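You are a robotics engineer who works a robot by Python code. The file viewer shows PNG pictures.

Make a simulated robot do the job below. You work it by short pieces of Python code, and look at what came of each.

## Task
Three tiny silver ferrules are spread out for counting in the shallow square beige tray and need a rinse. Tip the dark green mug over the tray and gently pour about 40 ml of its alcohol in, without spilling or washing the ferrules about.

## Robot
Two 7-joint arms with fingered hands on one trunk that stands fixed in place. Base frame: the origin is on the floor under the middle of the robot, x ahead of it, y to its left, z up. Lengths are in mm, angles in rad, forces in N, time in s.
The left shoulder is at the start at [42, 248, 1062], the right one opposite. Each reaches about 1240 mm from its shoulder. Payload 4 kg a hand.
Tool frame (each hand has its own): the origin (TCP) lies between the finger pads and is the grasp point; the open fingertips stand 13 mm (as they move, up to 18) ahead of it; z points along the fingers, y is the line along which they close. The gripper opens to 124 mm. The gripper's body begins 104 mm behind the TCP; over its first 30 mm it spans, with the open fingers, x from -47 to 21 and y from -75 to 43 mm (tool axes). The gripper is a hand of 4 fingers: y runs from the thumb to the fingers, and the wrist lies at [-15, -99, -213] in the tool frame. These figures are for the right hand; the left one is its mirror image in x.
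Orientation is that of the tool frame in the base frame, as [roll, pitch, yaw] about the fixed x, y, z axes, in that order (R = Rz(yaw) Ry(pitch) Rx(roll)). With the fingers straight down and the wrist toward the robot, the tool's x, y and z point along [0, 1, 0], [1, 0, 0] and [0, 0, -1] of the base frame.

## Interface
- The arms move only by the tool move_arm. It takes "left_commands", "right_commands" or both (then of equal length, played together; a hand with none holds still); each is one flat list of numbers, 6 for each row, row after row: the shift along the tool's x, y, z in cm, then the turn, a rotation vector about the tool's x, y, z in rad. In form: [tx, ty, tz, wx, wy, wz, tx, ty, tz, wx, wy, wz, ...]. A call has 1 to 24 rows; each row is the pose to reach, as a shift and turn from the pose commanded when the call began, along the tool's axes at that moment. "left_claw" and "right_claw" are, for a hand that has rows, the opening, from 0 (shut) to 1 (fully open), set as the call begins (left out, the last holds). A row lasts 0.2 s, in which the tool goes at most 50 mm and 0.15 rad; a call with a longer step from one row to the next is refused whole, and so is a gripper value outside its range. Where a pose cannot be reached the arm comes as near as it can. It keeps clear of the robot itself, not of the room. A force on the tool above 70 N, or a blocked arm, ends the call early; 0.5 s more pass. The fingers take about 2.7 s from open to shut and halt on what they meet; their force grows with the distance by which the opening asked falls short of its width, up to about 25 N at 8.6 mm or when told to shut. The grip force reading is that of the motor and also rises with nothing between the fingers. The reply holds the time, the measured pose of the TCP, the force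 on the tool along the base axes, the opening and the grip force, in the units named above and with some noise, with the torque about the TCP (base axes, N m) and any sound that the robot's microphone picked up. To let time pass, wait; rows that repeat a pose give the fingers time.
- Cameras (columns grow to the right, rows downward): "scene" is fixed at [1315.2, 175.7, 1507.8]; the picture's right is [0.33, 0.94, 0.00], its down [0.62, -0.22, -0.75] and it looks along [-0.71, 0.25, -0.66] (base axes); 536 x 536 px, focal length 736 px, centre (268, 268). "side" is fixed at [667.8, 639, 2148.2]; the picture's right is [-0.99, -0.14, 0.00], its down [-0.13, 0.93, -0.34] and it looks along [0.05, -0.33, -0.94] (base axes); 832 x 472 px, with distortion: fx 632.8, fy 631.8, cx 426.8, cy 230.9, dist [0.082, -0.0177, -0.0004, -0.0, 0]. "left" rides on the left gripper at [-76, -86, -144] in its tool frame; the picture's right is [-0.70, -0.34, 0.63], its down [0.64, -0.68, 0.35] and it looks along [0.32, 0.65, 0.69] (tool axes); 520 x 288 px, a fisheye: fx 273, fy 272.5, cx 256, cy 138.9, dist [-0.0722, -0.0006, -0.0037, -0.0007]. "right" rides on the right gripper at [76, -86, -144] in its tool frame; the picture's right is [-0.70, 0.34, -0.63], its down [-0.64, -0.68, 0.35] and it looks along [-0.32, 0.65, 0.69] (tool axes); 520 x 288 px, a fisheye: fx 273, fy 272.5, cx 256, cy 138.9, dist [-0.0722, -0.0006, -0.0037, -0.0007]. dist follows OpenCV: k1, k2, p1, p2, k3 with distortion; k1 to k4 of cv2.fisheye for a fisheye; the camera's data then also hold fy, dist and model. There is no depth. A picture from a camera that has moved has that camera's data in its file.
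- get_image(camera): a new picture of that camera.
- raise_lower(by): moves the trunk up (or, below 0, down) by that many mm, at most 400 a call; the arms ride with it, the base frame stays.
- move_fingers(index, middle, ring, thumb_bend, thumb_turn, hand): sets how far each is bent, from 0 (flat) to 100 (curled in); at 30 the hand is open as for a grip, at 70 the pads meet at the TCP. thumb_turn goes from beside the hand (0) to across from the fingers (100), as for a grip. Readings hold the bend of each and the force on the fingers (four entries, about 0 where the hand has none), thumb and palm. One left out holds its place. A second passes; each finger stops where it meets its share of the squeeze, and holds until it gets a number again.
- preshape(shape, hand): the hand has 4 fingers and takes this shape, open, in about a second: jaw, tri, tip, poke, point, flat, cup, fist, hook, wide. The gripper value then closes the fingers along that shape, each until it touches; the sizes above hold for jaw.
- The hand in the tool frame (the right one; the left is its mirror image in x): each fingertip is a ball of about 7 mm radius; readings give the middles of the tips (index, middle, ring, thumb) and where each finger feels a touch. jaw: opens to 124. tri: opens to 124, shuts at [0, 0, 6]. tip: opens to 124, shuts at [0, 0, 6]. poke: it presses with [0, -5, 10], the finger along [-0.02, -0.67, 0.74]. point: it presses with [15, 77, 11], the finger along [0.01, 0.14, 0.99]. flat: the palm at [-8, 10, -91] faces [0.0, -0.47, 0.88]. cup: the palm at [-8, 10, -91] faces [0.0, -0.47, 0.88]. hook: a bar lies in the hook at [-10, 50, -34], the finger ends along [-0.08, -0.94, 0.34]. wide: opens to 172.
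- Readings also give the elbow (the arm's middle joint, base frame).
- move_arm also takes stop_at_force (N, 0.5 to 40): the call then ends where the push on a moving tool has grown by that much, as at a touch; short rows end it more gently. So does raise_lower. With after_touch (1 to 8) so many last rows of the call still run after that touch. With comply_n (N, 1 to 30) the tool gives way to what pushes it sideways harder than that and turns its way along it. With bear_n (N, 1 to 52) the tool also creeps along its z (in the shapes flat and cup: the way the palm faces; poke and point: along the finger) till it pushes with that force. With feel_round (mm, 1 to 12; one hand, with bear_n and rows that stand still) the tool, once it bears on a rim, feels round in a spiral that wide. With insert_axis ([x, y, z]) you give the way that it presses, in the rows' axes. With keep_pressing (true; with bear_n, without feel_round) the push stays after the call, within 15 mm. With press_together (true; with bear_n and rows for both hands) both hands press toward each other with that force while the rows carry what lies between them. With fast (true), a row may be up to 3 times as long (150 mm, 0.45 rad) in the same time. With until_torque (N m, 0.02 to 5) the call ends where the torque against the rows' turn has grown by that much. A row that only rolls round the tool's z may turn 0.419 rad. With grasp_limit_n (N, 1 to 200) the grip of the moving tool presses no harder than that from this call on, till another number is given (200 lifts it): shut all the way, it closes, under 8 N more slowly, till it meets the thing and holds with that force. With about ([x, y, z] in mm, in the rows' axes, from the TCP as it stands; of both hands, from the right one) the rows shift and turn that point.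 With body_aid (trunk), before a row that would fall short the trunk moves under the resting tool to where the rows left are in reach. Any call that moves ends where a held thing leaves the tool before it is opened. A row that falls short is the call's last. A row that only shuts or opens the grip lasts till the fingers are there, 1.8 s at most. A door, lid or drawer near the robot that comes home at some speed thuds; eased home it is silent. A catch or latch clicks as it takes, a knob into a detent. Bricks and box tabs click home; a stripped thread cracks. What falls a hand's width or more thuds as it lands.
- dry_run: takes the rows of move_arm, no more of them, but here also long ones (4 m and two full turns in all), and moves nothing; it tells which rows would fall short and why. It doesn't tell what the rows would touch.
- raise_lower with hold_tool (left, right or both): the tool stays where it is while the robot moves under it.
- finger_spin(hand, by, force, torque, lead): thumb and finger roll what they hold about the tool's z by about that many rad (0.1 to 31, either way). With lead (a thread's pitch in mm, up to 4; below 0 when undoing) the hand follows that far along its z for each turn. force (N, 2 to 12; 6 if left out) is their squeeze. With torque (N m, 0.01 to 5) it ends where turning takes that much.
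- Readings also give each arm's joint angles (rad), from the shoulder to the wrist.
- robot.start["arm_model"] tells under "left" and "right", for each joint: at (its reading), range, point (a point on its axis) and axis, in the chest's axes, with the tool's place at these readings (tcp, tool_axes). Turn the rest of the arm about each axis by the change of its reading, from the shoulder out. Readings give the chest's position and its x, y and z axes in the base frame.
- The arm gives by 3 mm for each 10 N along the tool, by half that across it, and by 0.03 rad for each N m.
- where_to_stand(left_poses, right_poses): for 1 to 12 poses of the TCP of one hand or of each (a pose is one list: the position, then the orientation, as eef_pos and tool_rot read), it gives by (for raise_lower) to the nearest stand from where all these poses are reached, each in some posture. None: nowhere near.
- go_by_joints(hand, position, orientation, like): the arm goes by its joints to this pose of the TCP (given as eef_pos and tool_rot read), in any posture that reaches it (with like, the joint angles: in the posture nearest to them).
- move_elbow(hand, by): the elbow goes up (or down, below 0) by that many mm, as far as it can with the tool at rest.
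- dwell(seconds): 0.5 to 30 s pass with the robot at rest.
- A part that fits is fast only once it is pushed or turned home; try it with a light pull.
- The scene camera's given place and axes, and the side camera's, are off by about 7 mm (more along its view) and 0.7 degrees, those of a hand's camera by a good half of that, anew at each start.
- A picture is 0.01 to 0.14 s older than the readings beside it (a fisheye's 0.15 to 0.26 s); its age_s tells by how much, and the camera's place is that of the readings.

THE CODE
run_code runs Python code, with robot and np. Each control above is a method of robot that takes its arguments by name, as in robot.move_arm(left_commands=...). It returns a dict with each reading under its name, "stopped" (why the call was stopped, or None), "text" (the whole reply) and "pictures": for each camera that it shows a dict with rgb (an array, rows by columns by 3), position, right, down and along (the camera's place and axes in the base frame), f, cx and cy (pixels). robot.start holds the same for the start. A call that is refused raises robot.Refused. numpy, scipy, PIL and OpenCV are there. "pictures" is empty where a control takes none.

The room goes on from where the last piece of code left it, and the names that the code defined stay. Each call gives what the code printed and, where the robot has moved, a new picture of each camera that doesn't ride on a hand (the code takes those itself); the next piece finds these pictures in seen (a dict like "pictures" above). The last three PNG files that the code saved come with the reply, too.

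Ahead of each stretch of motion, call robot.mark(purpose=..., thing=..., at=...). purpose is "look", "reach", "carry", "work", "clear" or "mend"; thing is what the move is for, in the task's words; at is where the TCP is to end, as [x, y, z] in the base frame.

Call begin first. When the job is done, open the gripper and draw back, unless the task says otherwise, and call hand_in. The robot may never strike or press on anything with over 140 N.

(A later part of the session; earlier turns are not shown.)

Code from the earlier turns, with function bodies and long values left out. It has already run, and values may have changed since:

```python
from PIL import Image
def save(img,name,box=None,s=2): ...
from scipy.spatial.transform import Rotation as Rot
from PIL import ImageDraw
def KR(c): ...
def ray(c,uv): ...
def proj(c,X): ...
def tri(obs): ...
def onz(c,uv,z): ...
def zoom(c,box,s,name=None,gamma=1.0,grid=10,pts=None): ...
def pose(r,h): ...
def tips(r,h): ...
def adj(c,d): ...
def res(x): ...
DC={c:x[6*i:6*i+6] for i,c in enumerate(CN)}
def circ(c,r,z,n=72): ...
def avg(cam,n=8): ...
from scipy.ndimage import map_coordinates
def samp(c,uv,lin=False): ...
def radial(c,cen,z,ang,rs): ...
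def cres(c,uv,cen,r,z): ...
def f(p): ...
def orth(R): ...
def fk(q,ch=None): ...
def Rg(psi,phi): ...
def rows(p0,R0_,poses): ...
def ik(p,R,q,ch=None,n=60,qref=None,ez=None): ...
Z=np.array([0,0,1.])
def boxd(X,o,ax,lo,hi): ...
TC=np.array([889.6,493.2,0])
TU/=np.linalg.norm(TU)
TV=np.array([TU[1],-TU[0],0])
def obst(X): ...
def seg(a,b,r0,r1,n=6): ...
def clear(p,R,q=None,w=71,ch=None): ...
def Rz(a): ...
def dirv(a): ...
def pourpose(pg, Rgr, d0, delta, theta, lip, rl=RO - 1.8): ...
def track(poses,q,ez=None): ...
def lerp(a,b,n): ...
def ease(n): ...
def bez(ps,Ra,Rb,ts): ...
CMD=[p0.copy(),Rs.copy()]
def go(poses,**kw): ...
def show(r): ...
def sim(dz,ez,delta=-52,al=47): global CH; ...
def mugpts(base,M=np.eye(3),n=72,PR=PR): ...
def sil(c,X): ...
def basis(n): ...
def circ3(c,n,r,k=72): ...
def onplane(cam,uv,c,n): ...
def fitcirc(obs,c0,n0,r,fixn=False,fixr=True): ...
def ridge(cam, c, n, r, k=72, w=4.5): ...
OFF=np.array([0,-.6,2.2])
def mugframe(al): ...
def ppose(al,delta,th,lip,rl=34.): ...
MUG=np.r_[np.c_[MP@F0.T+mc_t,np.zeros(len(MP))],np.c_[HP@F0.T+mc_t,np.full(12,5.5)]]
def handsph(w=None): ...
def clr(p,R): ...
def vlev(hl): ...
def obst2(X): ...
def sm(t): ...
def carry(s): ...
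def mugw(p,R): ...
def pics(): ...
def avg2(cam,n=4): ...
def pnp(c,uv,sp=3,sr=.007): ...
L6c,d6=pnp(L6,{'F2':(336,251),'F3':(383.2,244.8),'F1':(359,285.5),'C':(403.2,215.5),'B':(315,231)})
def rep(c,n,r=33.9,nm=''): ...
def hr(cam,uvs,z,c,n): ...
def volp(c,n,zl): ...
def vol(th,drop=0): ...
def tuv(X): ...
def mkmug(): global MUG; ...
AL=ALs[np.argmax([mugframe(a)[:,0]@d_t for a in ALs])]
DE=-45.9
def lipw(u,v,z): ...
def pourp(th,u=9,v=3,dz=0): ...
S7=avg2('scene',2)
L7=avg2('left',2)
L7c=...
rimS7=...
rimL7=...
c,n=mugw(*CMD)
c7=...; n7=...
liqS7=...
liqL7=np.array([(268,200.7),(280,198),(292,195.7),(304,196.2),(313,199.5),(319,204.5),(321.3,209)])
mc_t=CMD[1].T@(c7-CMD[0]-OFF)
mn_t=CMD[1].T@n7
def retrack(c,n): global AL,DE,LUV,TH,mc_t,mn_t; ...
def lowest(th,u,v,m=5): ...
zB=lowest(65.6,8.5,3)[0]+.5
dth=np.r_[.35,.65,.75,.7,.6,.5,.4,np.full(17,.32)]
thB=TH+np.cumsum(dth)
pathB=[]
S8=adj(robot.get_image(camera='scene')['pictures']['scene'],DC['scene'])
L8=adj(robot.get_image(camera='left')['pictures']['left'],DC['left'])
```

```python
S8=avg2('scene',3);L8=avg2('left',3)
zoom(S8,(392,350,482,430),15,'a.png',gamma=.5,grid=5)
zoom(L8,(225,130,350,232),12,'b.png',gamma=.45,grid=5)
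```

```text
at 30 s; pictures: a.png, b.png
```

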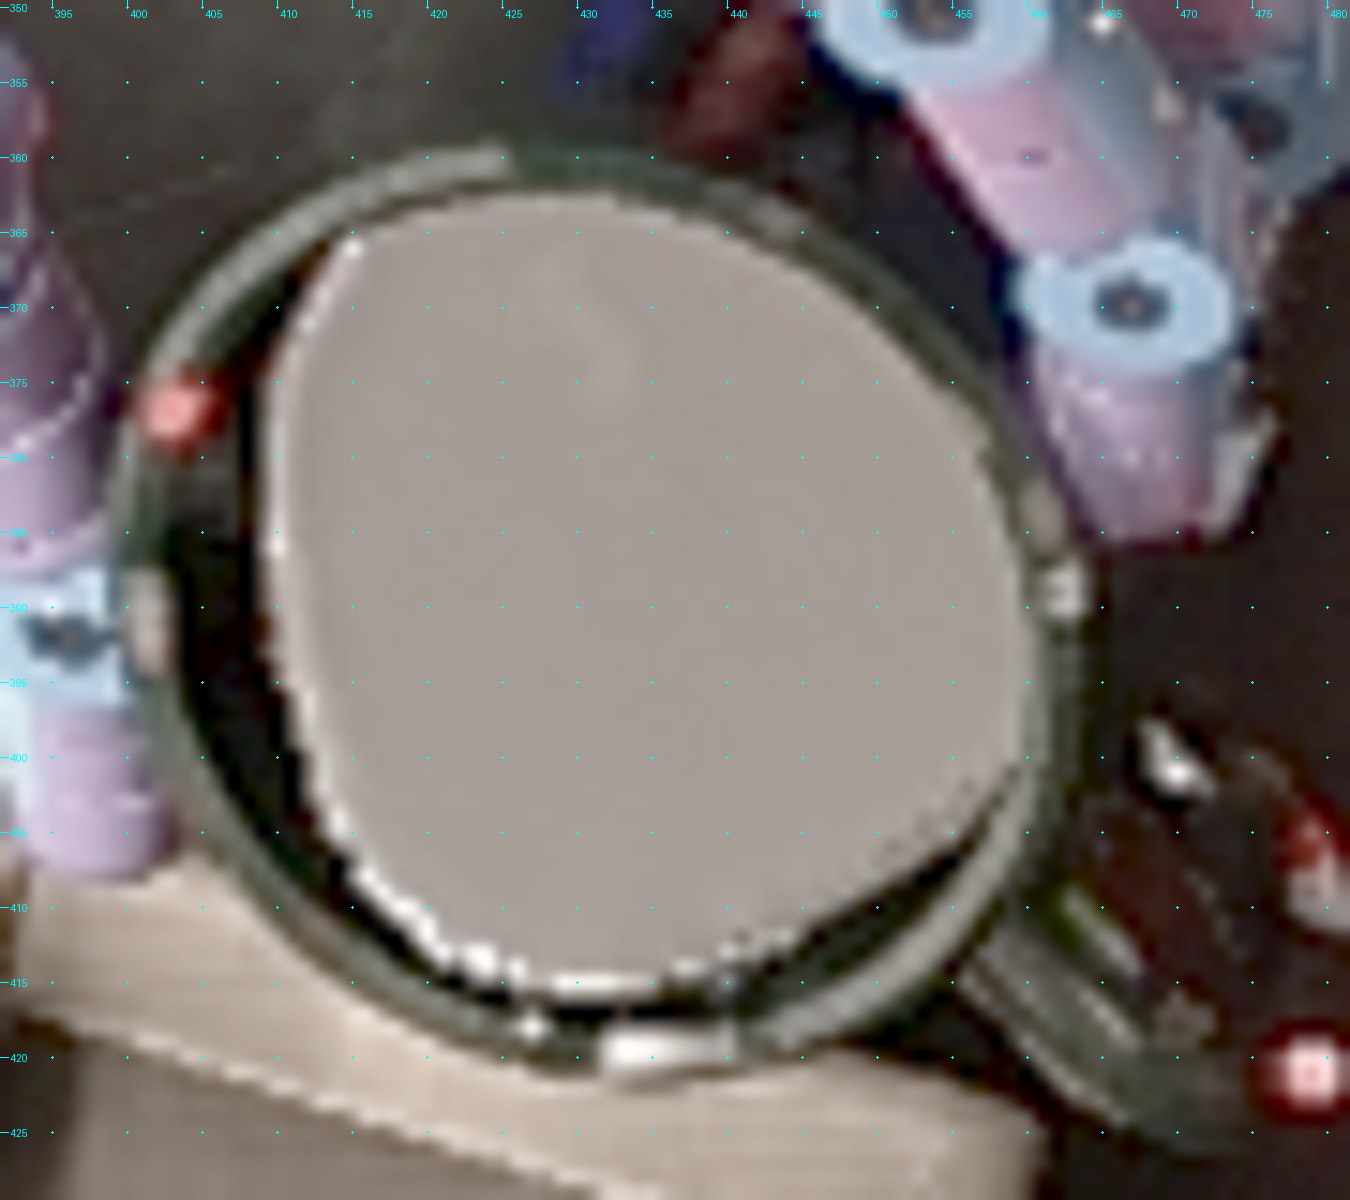

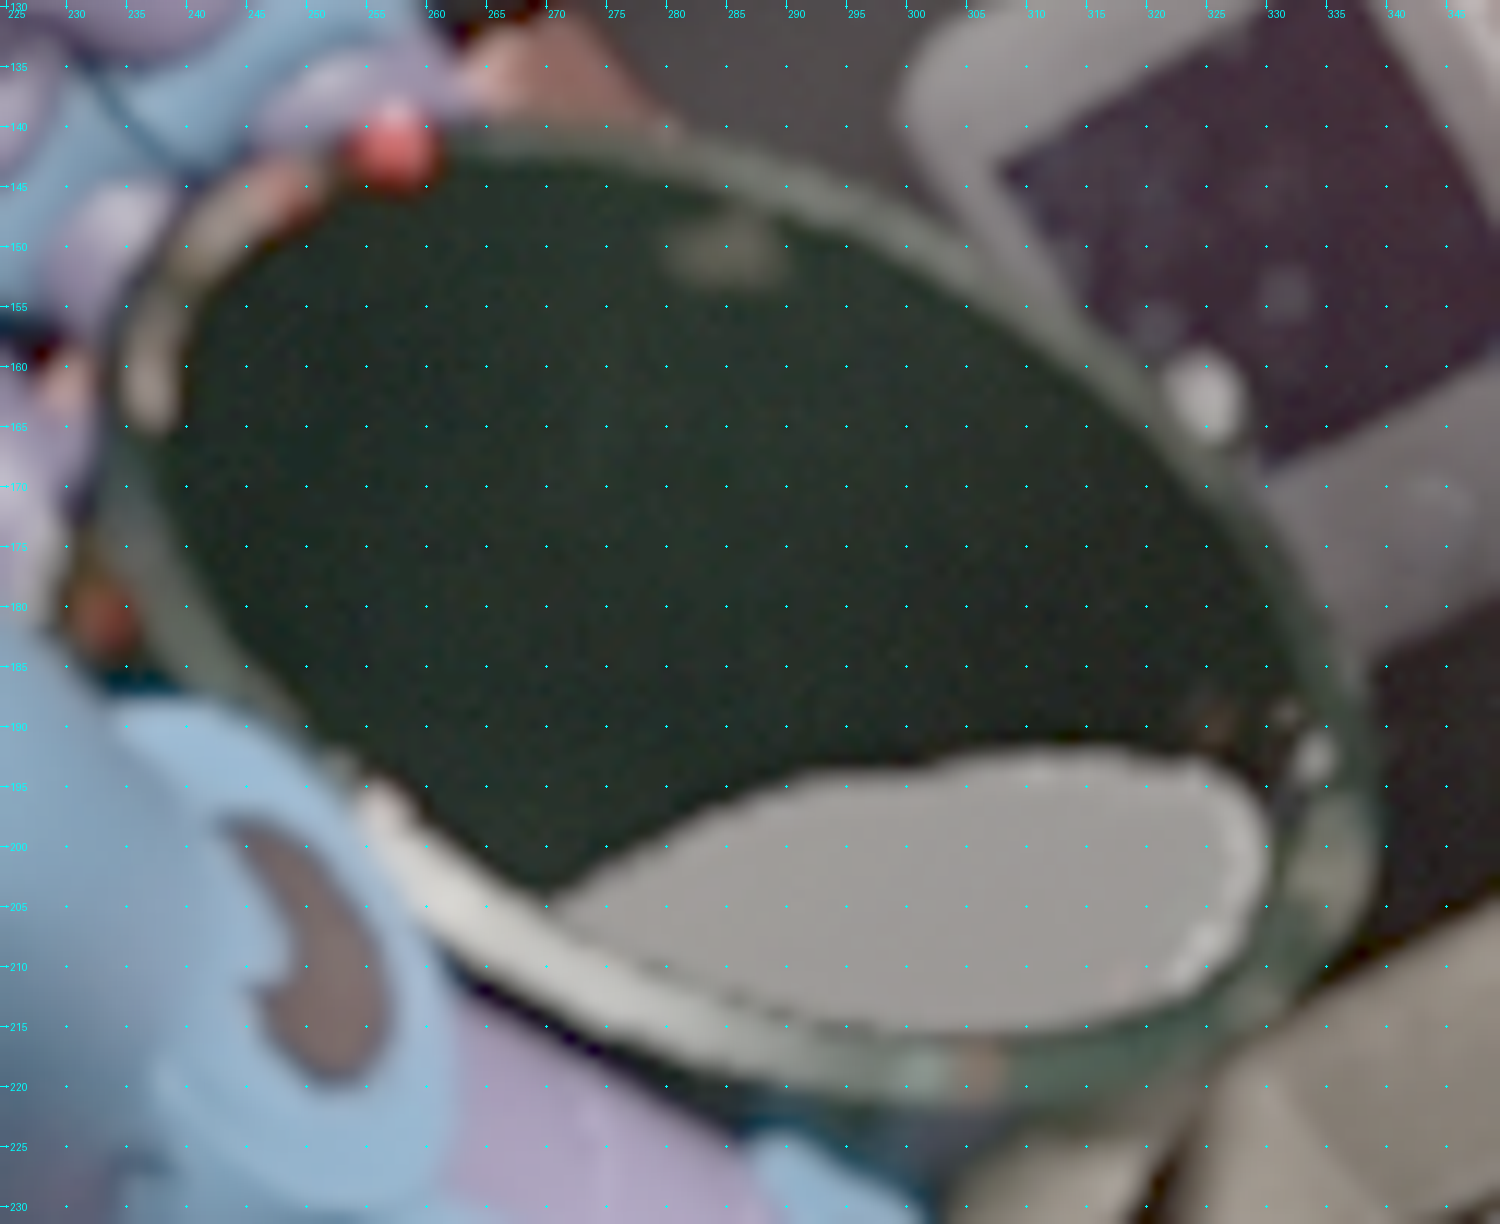

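```python
L8c,d8=pnp(adj(L8,d6),{'F2':(353,233.5),'F3':(398,210.5),'F1':(377.7,259.5),'C':(411,172),'B':(328.5,219)},sp=1.5,sr=.004)
rimS8=np.array([(429,360.7),(421,361),(414,363.3),(407.5,368.3),(402.7,376),(400.8,384),(401.3,392),(403.8,400.5),(408.5,407.8),(415,413.7),(423,417.8),(433,419.5),(441,419),(449,416),(455.5,410),(460,403.5),(462,395),(461.8,388),(459.5,380.5),(454.5,373.5),(448,367.2),(440,363)])
rimL8=np.array([(262,141.3),(273,141.2),(283,142.7),(293,146.1),(303,151.3),(313,158.3),(322,166.3),(329.5,175.5),(334.3,186),(336.3,196),(335,205),(330,212),(323,216.5),(314,218.5),(305,219),(295,218),(285,215.2),(275,211),(264,204.5),(255,197),(245.5,188.3),(239,178.5),(235.8,167),(237,157),(242.5,148.5),(251.5,143.3)])
c,n=mugw(*CMD);rep(c,n,nm='model')
for nm,obs in (('L',[(L8c,rimL8,0)]),('SL',[(S8,rimS8,0),(L8c,rimL8,0)])):
    c8,n8,rr,sd=fitcirc(obs,c,n,33.85);rep(c8,n8,nm=nm);print(rr,sd)
liqS8=np.array([(408.8,380),(409.2,390),(411.3,400),(415,408.5),(421,413.5),(430,416),(438,415.3),(446,412),(453,407.5),(458,402.5),(410.5,371),(413.5,366)])
liqL8=np.array([(271,204),(280,198.2),(291,193.6),(301,193.2),(313,191.6),(324,192.8),(329,197),(330.2,202),(328,208.5),(323,212.7)])
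for z in (839,840,841,842):
    print(z,volp(c8,n8,z))
    for cam,uvs in((S8,liqS8),(L8c,liqL8)): print('  ',[tuple(v) for v in hr(cam,uvs,z,c8,n8).round(1).tolist()])
for z in (840,841,842):
    print('7:',z,volp(c7,n7,z))
    for cam,uvs in((S7,liqS7),(L7c,liqL7)): print('  ',[tuple(v) for v in hr(cam,uvs,z,c7,n7).round(1).tolist()])
```

```text
cam shift [-0.192  0.784  1.269] rot deg [ 0.109  0.018 -0.041] [ 0.2 -0.3  0.8 -0.2 -0.9 -0.   0.2  0.5 -0.6  0.1 -0.8 -0.5  0.4 -0.4  0.2 -0.2]
model c [875.6 511.2 871.5] tilt 65.7 dir -46.0 lip uvz [  8.5   3.  840.6]
L c [876.3 511.3 871.4] tilt 64.3 dir -46.8 lip uvz [  7.4   3.3 840.9]
33.85 0.35598563357485385
SL c [876.  510.9 871.9] tilt 64.2 dir -46.6 lip uvz [  7.3   2.8 841.3]
33.85 0.5467436437657835
839 44.99038223425981
   [(36.1, 35.9), (48.7, 34.6), (60.3, 33.8), (68.9, 33.7), (72.2, 33.2), (71.1, 33.0), (66.6, 33.2), (58.9, 33.3), (50.2, 33.7), (41.6, 33.6), (23.4, 36.4), (15.3, 35.0)]
   [(6.5, 49.1), (15.8, 51.8), (28.3, 50.5), (40.8, 43.9), (53.7, 40.1), (64.9, 36.5), (70.3, 34.4), (72.2, 33.4), (71.7, 32.7), (68.5, 31.3)]
840 48.674986362058185
   [(37.3, 35.5), (49.9, 34.1), (61.4, 33.2), (70.1, 33.2), (73.4, 32.7), (72.2, 32.5), (67.7, 32.7), (60.1, 33.0), (51.3, 33.4), (42.8, 33.4), (24.7, 36.1), (16.5, 34.8)]
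   [(8.6, 46.8), (17.8, 49.5), (30.2, 48.3), (42.5, 41.7), (55.2, 38.2), (66.3, 35.0), (71.6, 33.3), (73.5, 32.7), (73.0, 32.4), (69.8, 31.1)]
841 52.523022651703776
   [(38.5, 35.1), (51.1, 33.7), (62.6, 32.7), (71.3, 32.6), (74.5, 32.1), (73.4, 31.9), (68.9, 32.3), (61.3, 32.6), (52.5, 33.2), (44.0, 33.2), (25.9, 35.8), (17.7, 34.5)]
   [(10.7, 44.5), (19.8, 47.2), (32.0, 46.0), (44.2, 39.6), (56.7, 36.4), (67.7, 33.6), (72.9, 32.3), (74.8, 32.1), (74.3, 32.1), (71.2, 31.0)]
842 56.540472615427134
   [(39.7, 34.8), (52.3, 33.2), (63.8, 32.2), (72.4, 32.0), (75.7, 31.5), (74.5, 31.4), (70.1, 31.8), (62.4, 32.2), (53.7, 32.9), (45.2, 33.0), (27.1, 35.5), (19.0, 34.3)]
   [(12.8, 42.2), (21.8, 44.8), (33.9, 43.7), (45.9, 37.5), (58.3, 34.6), (69.1, 32.2), (74.3, 31.4), (76.1, 31.6), (75.6, 31.9), (72.5, 30.9)]
7: 840 65.36040346135553
   [(38.8, 33.7), (50.3, 32.3), (59.3, 31.4), (64.8, 30.5), (66.9, 30.6), (65.3, 30.8), (59.7, 31.5), (52.2, 32.2), (43.9, 32.5), (27.1, 34.4), (14.9, 33.1), (4.2, 21.0), (4.6, 12.7), (5.1, 12.1)]
   [(19.2, 38.0), (30.0, 36.5), (40.3, 35.7), (50.8, 33.1), (58.7, 30.8), (64.1, 30.0), (66.4, 30.4)]
7: 841 69.5178841818102
   [(40.1, 33.4), (51.5, 32.0), (60.6, 31.0), (66.0, 30.1), (68.2, 30.2), (66.5, 30.4), (60.9, 31.2), (53.4, 32.0), (45.1, 32.4), (28.4, 34.2), (16.2, 33.0), (5.5, 21.0), (5.9, 12.9), (6.5, 12.4)]
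   [(20.9, 36.2), (31.6, 34.7), (41.8, 33.9), (52.2, 31.5), (60.0, 29.5), (65.3, 29.2), (67.6, 29.9)]
7: 842 73.8013750077612
   [(41.3, 33.1), (52.8, 31.7), (61.8, 30.6), (67.3, 29.7), (69.4, 29.9), (67.8, 30.1), (62.2, 31.0), (54.7, 31.9), (46.4, 32.3), (29.6, 34.0), (17.5, 32.9), (6.8, 21.1), (7.2, 13.2), (7.8, 12.7)]
   [(22.6, 34.3), (33.1, 32.8), (43.2, 32.2), (53.5, 30.0), (61.2, 28.3), (66.4, 28.5), (68.8, 29.4)]
at 30 s; pictures: none, as the robot has not moved
```

```python
retrack(c8,n8)
def pourto(th1,u,v,z,n=24,prof=None):
    s_=np.cumsum(prof if prof is not None else np.ones(n));s_=s_/s_[-1]
    return [ppose(AL,DE,TH+(th1-TH)*s,lipw(*(LUV*(1-s)+np.array([u,v,z])*s))) for s in s_]
zC,cc=lowest(69.8,7.5,3,4);print(zC,cc)
pathC=pourto(69.8,7.5,3,zC+.5)
robot.mark(purpose='work',thing='dark green mug',at=[float(v) for v in pathC[-1][0].round()])
r=go(pathC)
L9=adj(robot.get_image(camera='left')['pictures']['left'],DC['left']);S9=adj(robot.get_image(camera='scene')['pictures']['scene'],DC['scene'])
zoom(S9,(360,345,490,500),8,'a.png',gamma=.6)
zoom(L9,(215,125,450,288),7,'b.png',gamma=.5,pts=rimL8)
```

```text
AL 44.45999999999958 DE -46.64728544273319 TH 64.2279584792133 [  7.224   2.828 841.255] chk [ 0.  0. -0.] 0.0
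837.5 {'hlamp': 31, 'hbench': 39, 'hplat': 26, 'htray': 4, 'hwhite': 35, 'mbench': 39, 'mplat': 26, 'mtray': 10, 'mwhite': 37}
t 35.5 stopped None pos [862.9 521.5 858.9] err [ 1.9 -0.1  2.4] [ 0.02 -0.03  0.05]
  left_tool_rot [2.392, -0.021, 2.575]
  left_ft_force [-0.3, -0.1, -3.6]
  left_torque [-0.02, -0.04, 0.0]
  left_width 80.1
  left_gripper_force 25.0
  left_shape jaw
  left_bend [46.0, 46.0, 49.0, 43.0, 99.0]
  left_finger forces [13.8, 6.2, 2.0, 0.1, 23.0, 0.0]
  left_fingertips [[-6.9, 42.6, 4.7], [10.8, 41.9, 6.5], [25.9, 40.9, 1.1], [-0.6, -49.4, 5.1]]
  left_touch [[-7.3, 38.8, 4.8], [9.5, 38.6, 5.4], [24.4, 35.8, 2.8], [-3.2, -29.5, -14.2]]
  left_joint angles [0.45, 0.286, -0.162, 1.449, -0.927, -1.208, 1.178]
  left_elbow [258.3, 389.6, 855.4]
  trunk travel left (down, up) [-445.0, 33.0]
  chest position [-22.8, 2.1, 1288.9]
  chest axes [[1.0, 0.0, -0.0088], [0.0, 1.0, -0.001], [0.0088, 0.001, 1.0]]
at 37 s; pictures: scene, side, a.png, b.png
```

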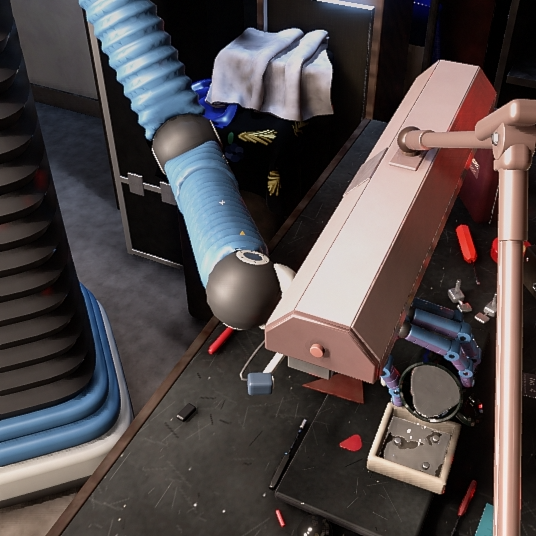

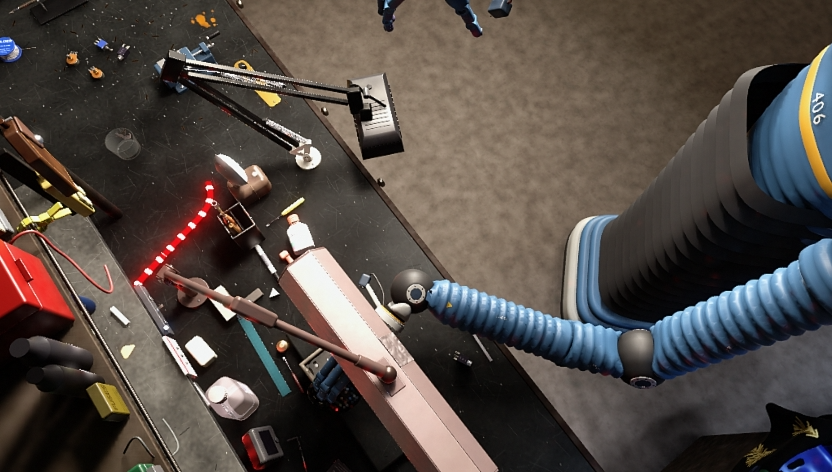

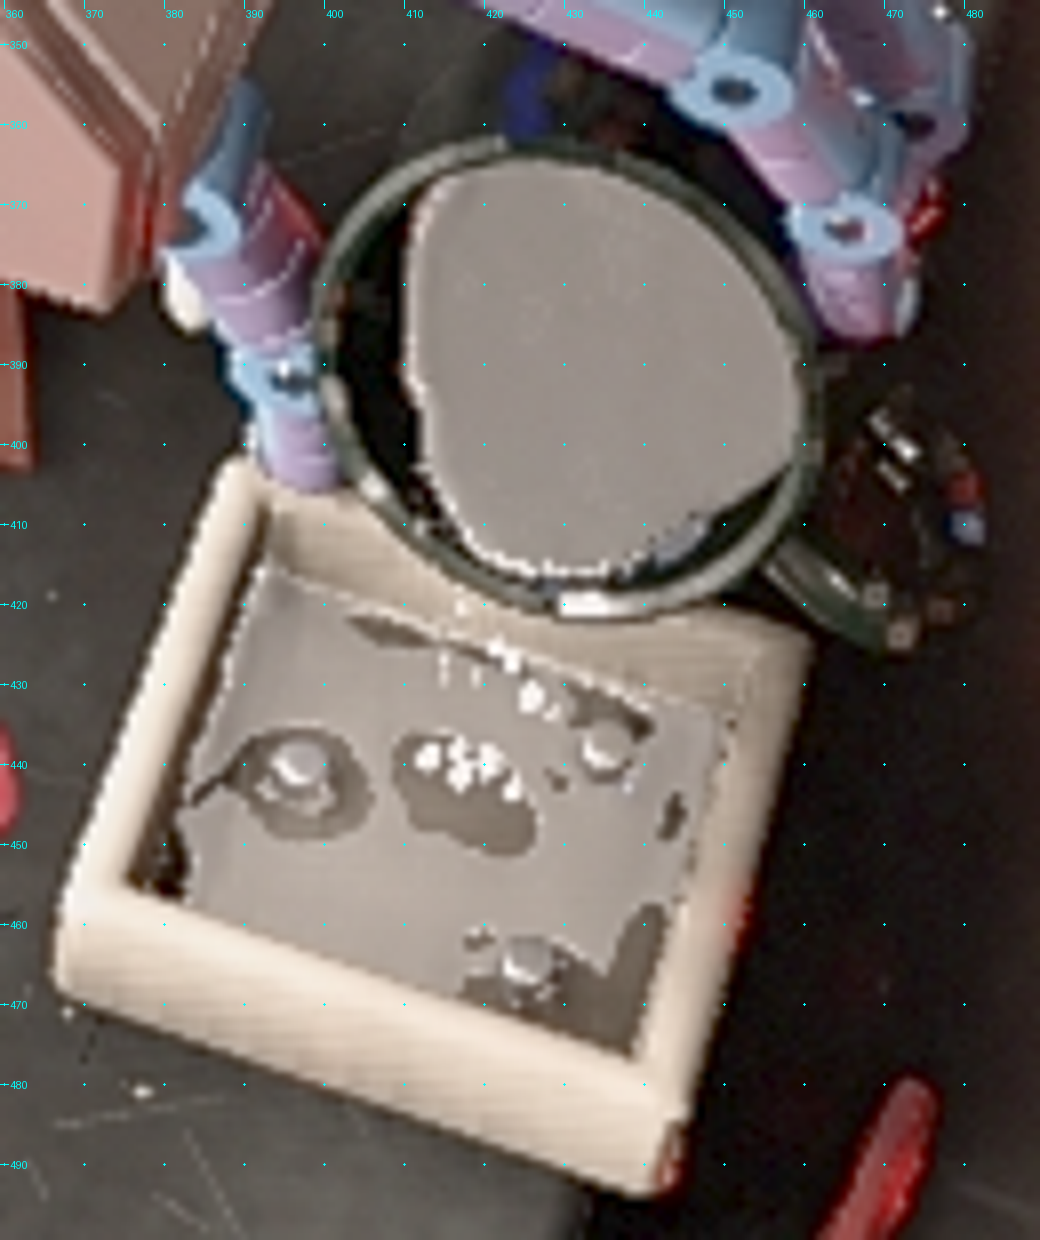

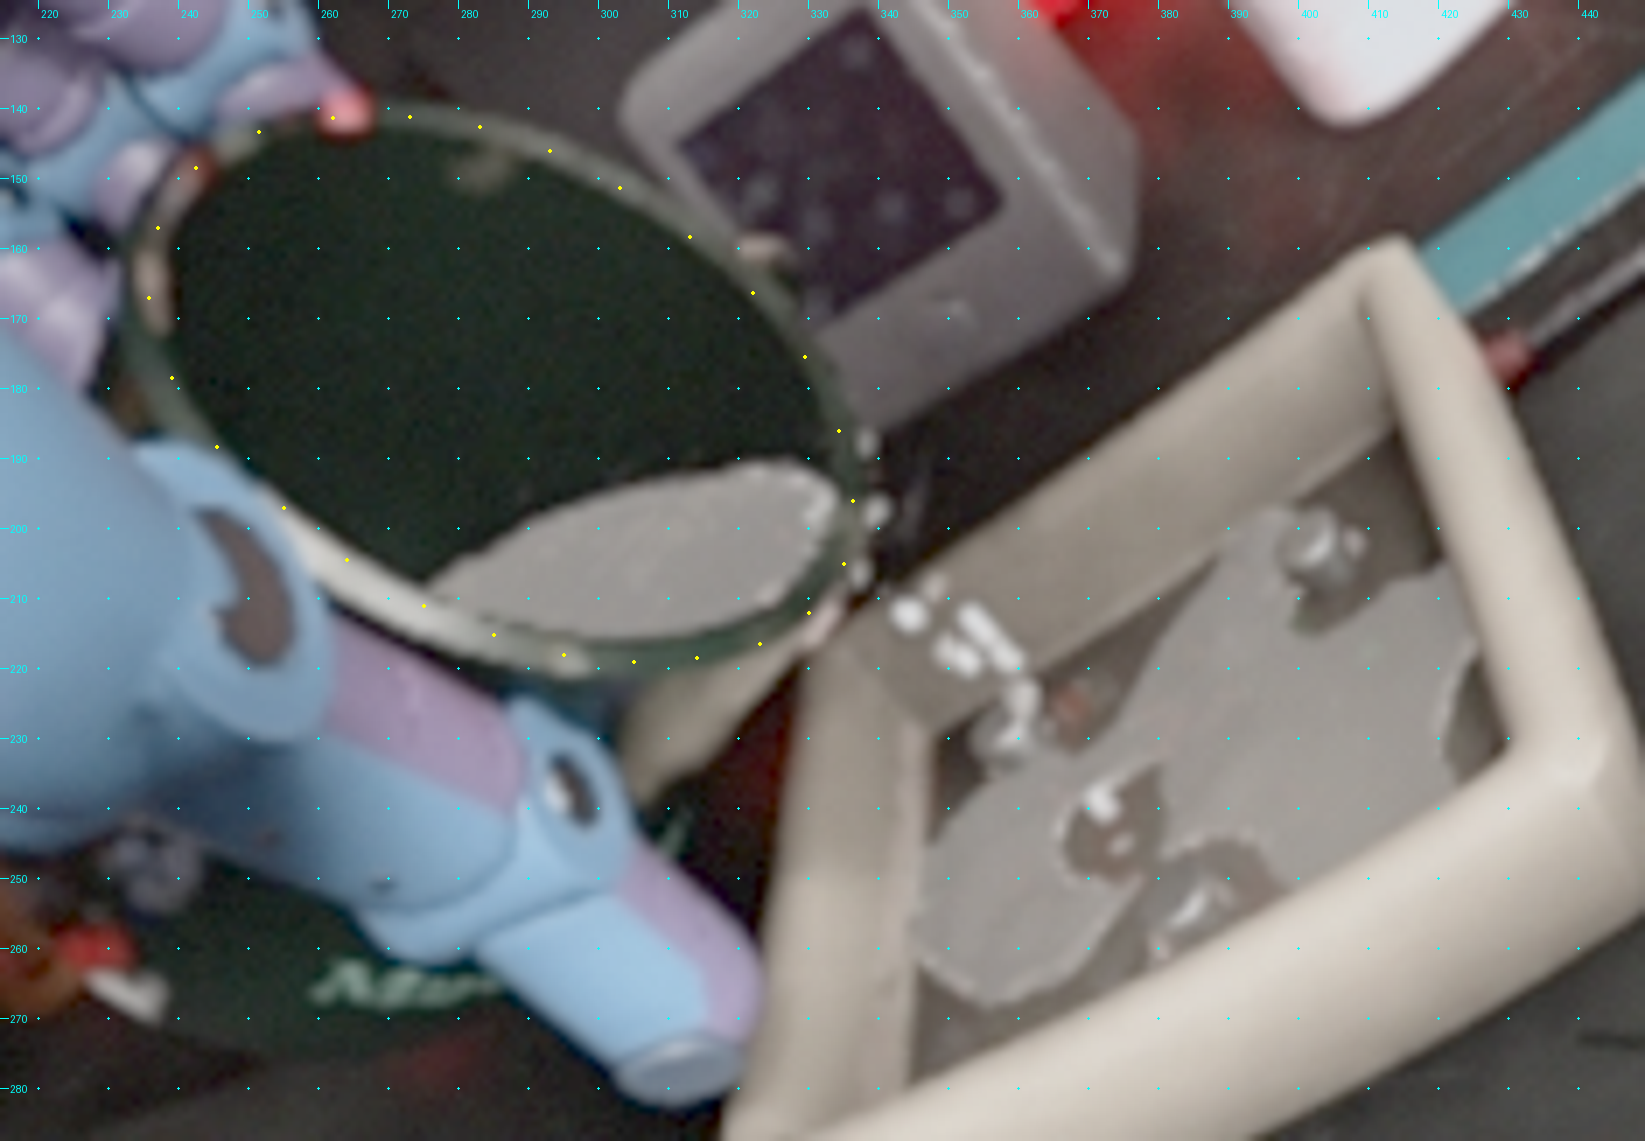

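```python
L10=adj(robot.get_image(camera='left')['pictures']['left'],DC['left']);S10=adj(robot.get_image(camera='scene')['pictures']['scene'],DC['scene'])
zoom(S10,(360,352,475,500),9,'a.png',gamma=.6,grid=5)
zoom(L10,(225,130,450,288),7,'b.png',gamma=.5,pts=rimL8)
print(tuv(onz(S9,(417,442),792)))
```

```text
[[ 10.8   1.8 792. ]]
at 41 s; pictures: a.png, b.png
```

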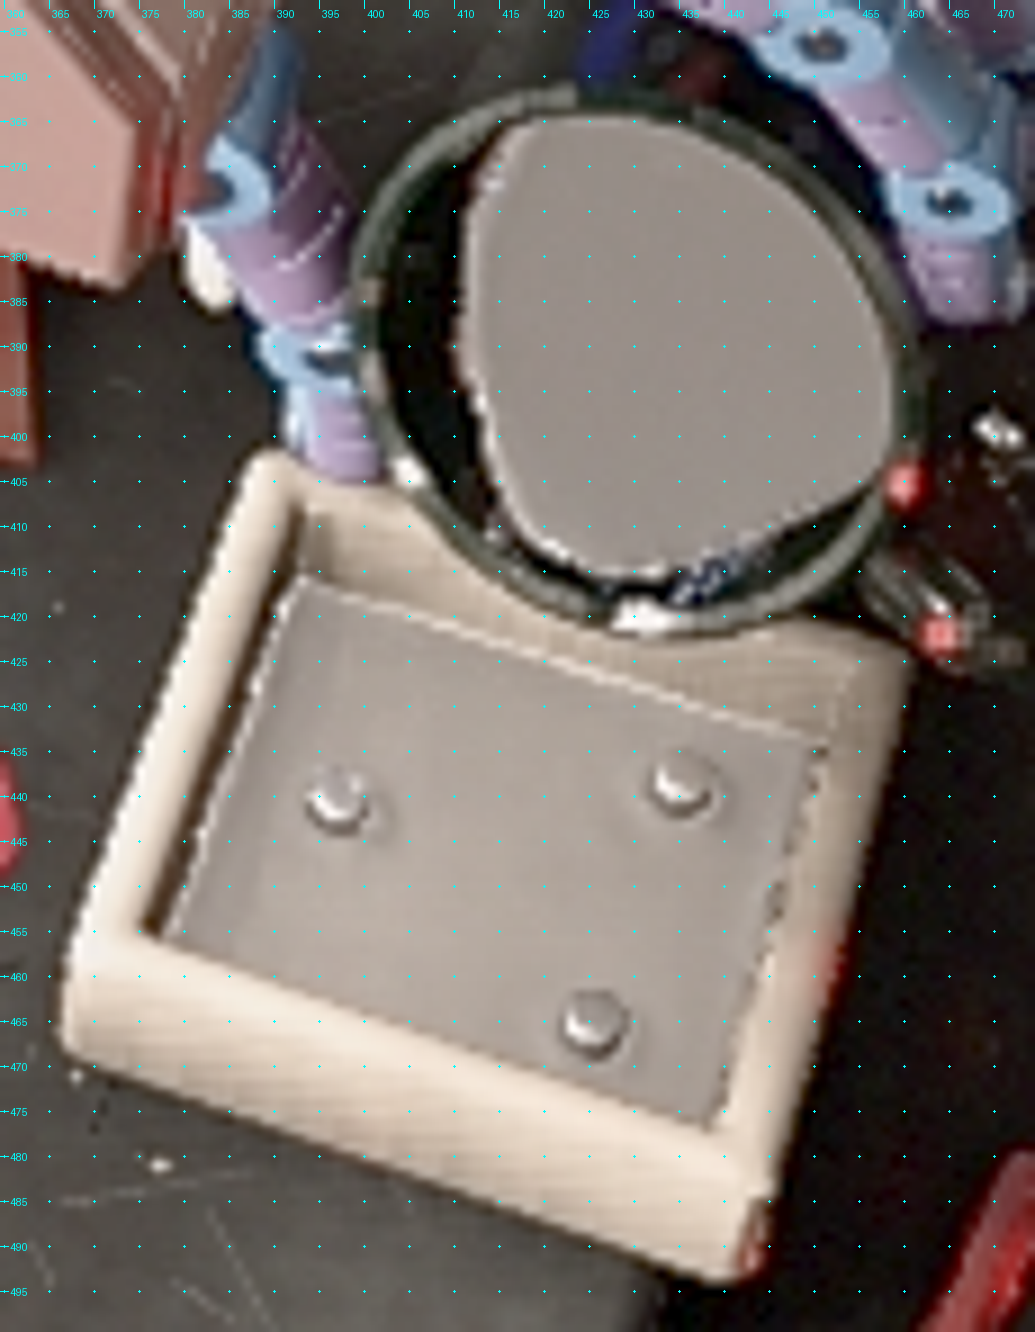

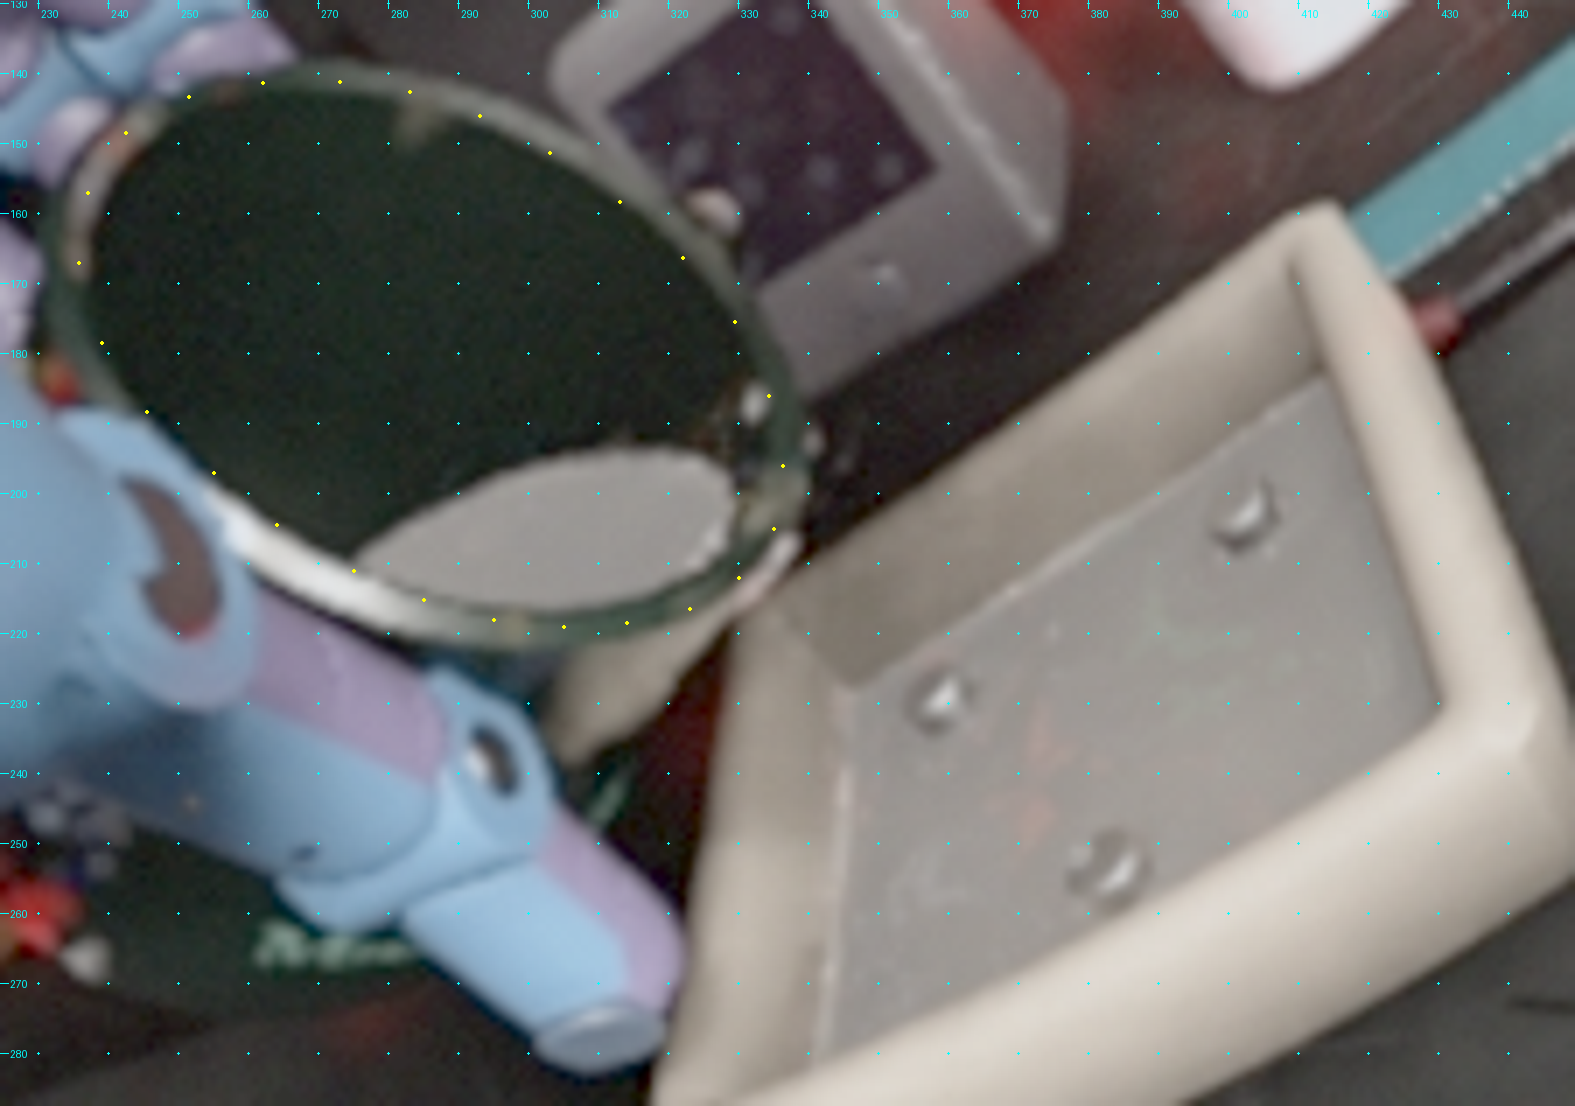

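```python
import io
L10c,d10=pnp(adj(L10,d6),{'F2':(358.6,229),'F3':(402.7,202),'F1':(383.3,253),'C':(412.5,161.5),'B':(333.5,217)},sp=1.5,sr=.004)
L9c=dict(L10c);L9c['rgb']=L9['rgb']
zs=np.arange(788,806,.25)
def wallprof(cam,wall,rng,ch=None):
    out=[]
    for s in rng:
        X=np.array([TC+(34.7*TU+s*TV if wall=='u' else s*TU+35.3*TV)+[0,0,z] for z in zs]);uv=proj(cam,X)
        out.append(np.stack([map_coordinates(cam['rgb'][...,k].astype(float),[uv[:,1],uv[:,0]],order=3) for k in range(3)],-1))
    return np.mean(out,0)
def plot(curves,name):
    im=Image.new('RGB',(1300,700),'white');d=ImageDraw.Draw(im)
    for z in range(788,806): X=(z-788)*70+20;d.line([X,0,X,700],fill=(220,220,220));d.text((X+2,685),str(z),fill='black')
    for i,(nm,v,col) in enumerate(curves):
        d.line([((z-788)*70+20,680-y*2.7) for z,y in zip(zs,v)],fill=col,width=2);d.text((30,10+14*i),nm,fill=col)
    im.save(name)
sr=np.arange(-26,8,1.);lr=np.arange(-18,22,1.)
cur=[]
for nm,cam,w,rg,col in (('S8 dry',S8,'u',sr,'black'),('S10',S10,'u',sr,'red'),('L8 dry',L8c,'v',lr,'green'),('L10',L10c,'v',lr,'blue')):
    v=wallprof(cam,w,rg);cur+=[(nm,v.mean(1),col),(nm+' R-B',(v[:,0]-v[:,2])*2,col)]
plot(cur,'a.png')
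rimS10=rimS8+0
zoom(S10,(392,352,472,428),15,'b.png',gamma=.5,grid=5)
zoom(L10,(225,130,350,232),12,'c.png',gamma=.45,grid=5)
```

```text
cam shift [-0.823  1.111  1.12 ] rot deg [0.091 0.007 0.042] [ 0.6  0.1 -0.2 -0.6 -0.6  0.2  0.2  0.5 -0.3  0.1 -1.1 -0.   0.5 -0.1  0.4 -0.1]
at 41 s; pictures: a.png, b.png, c.png
```

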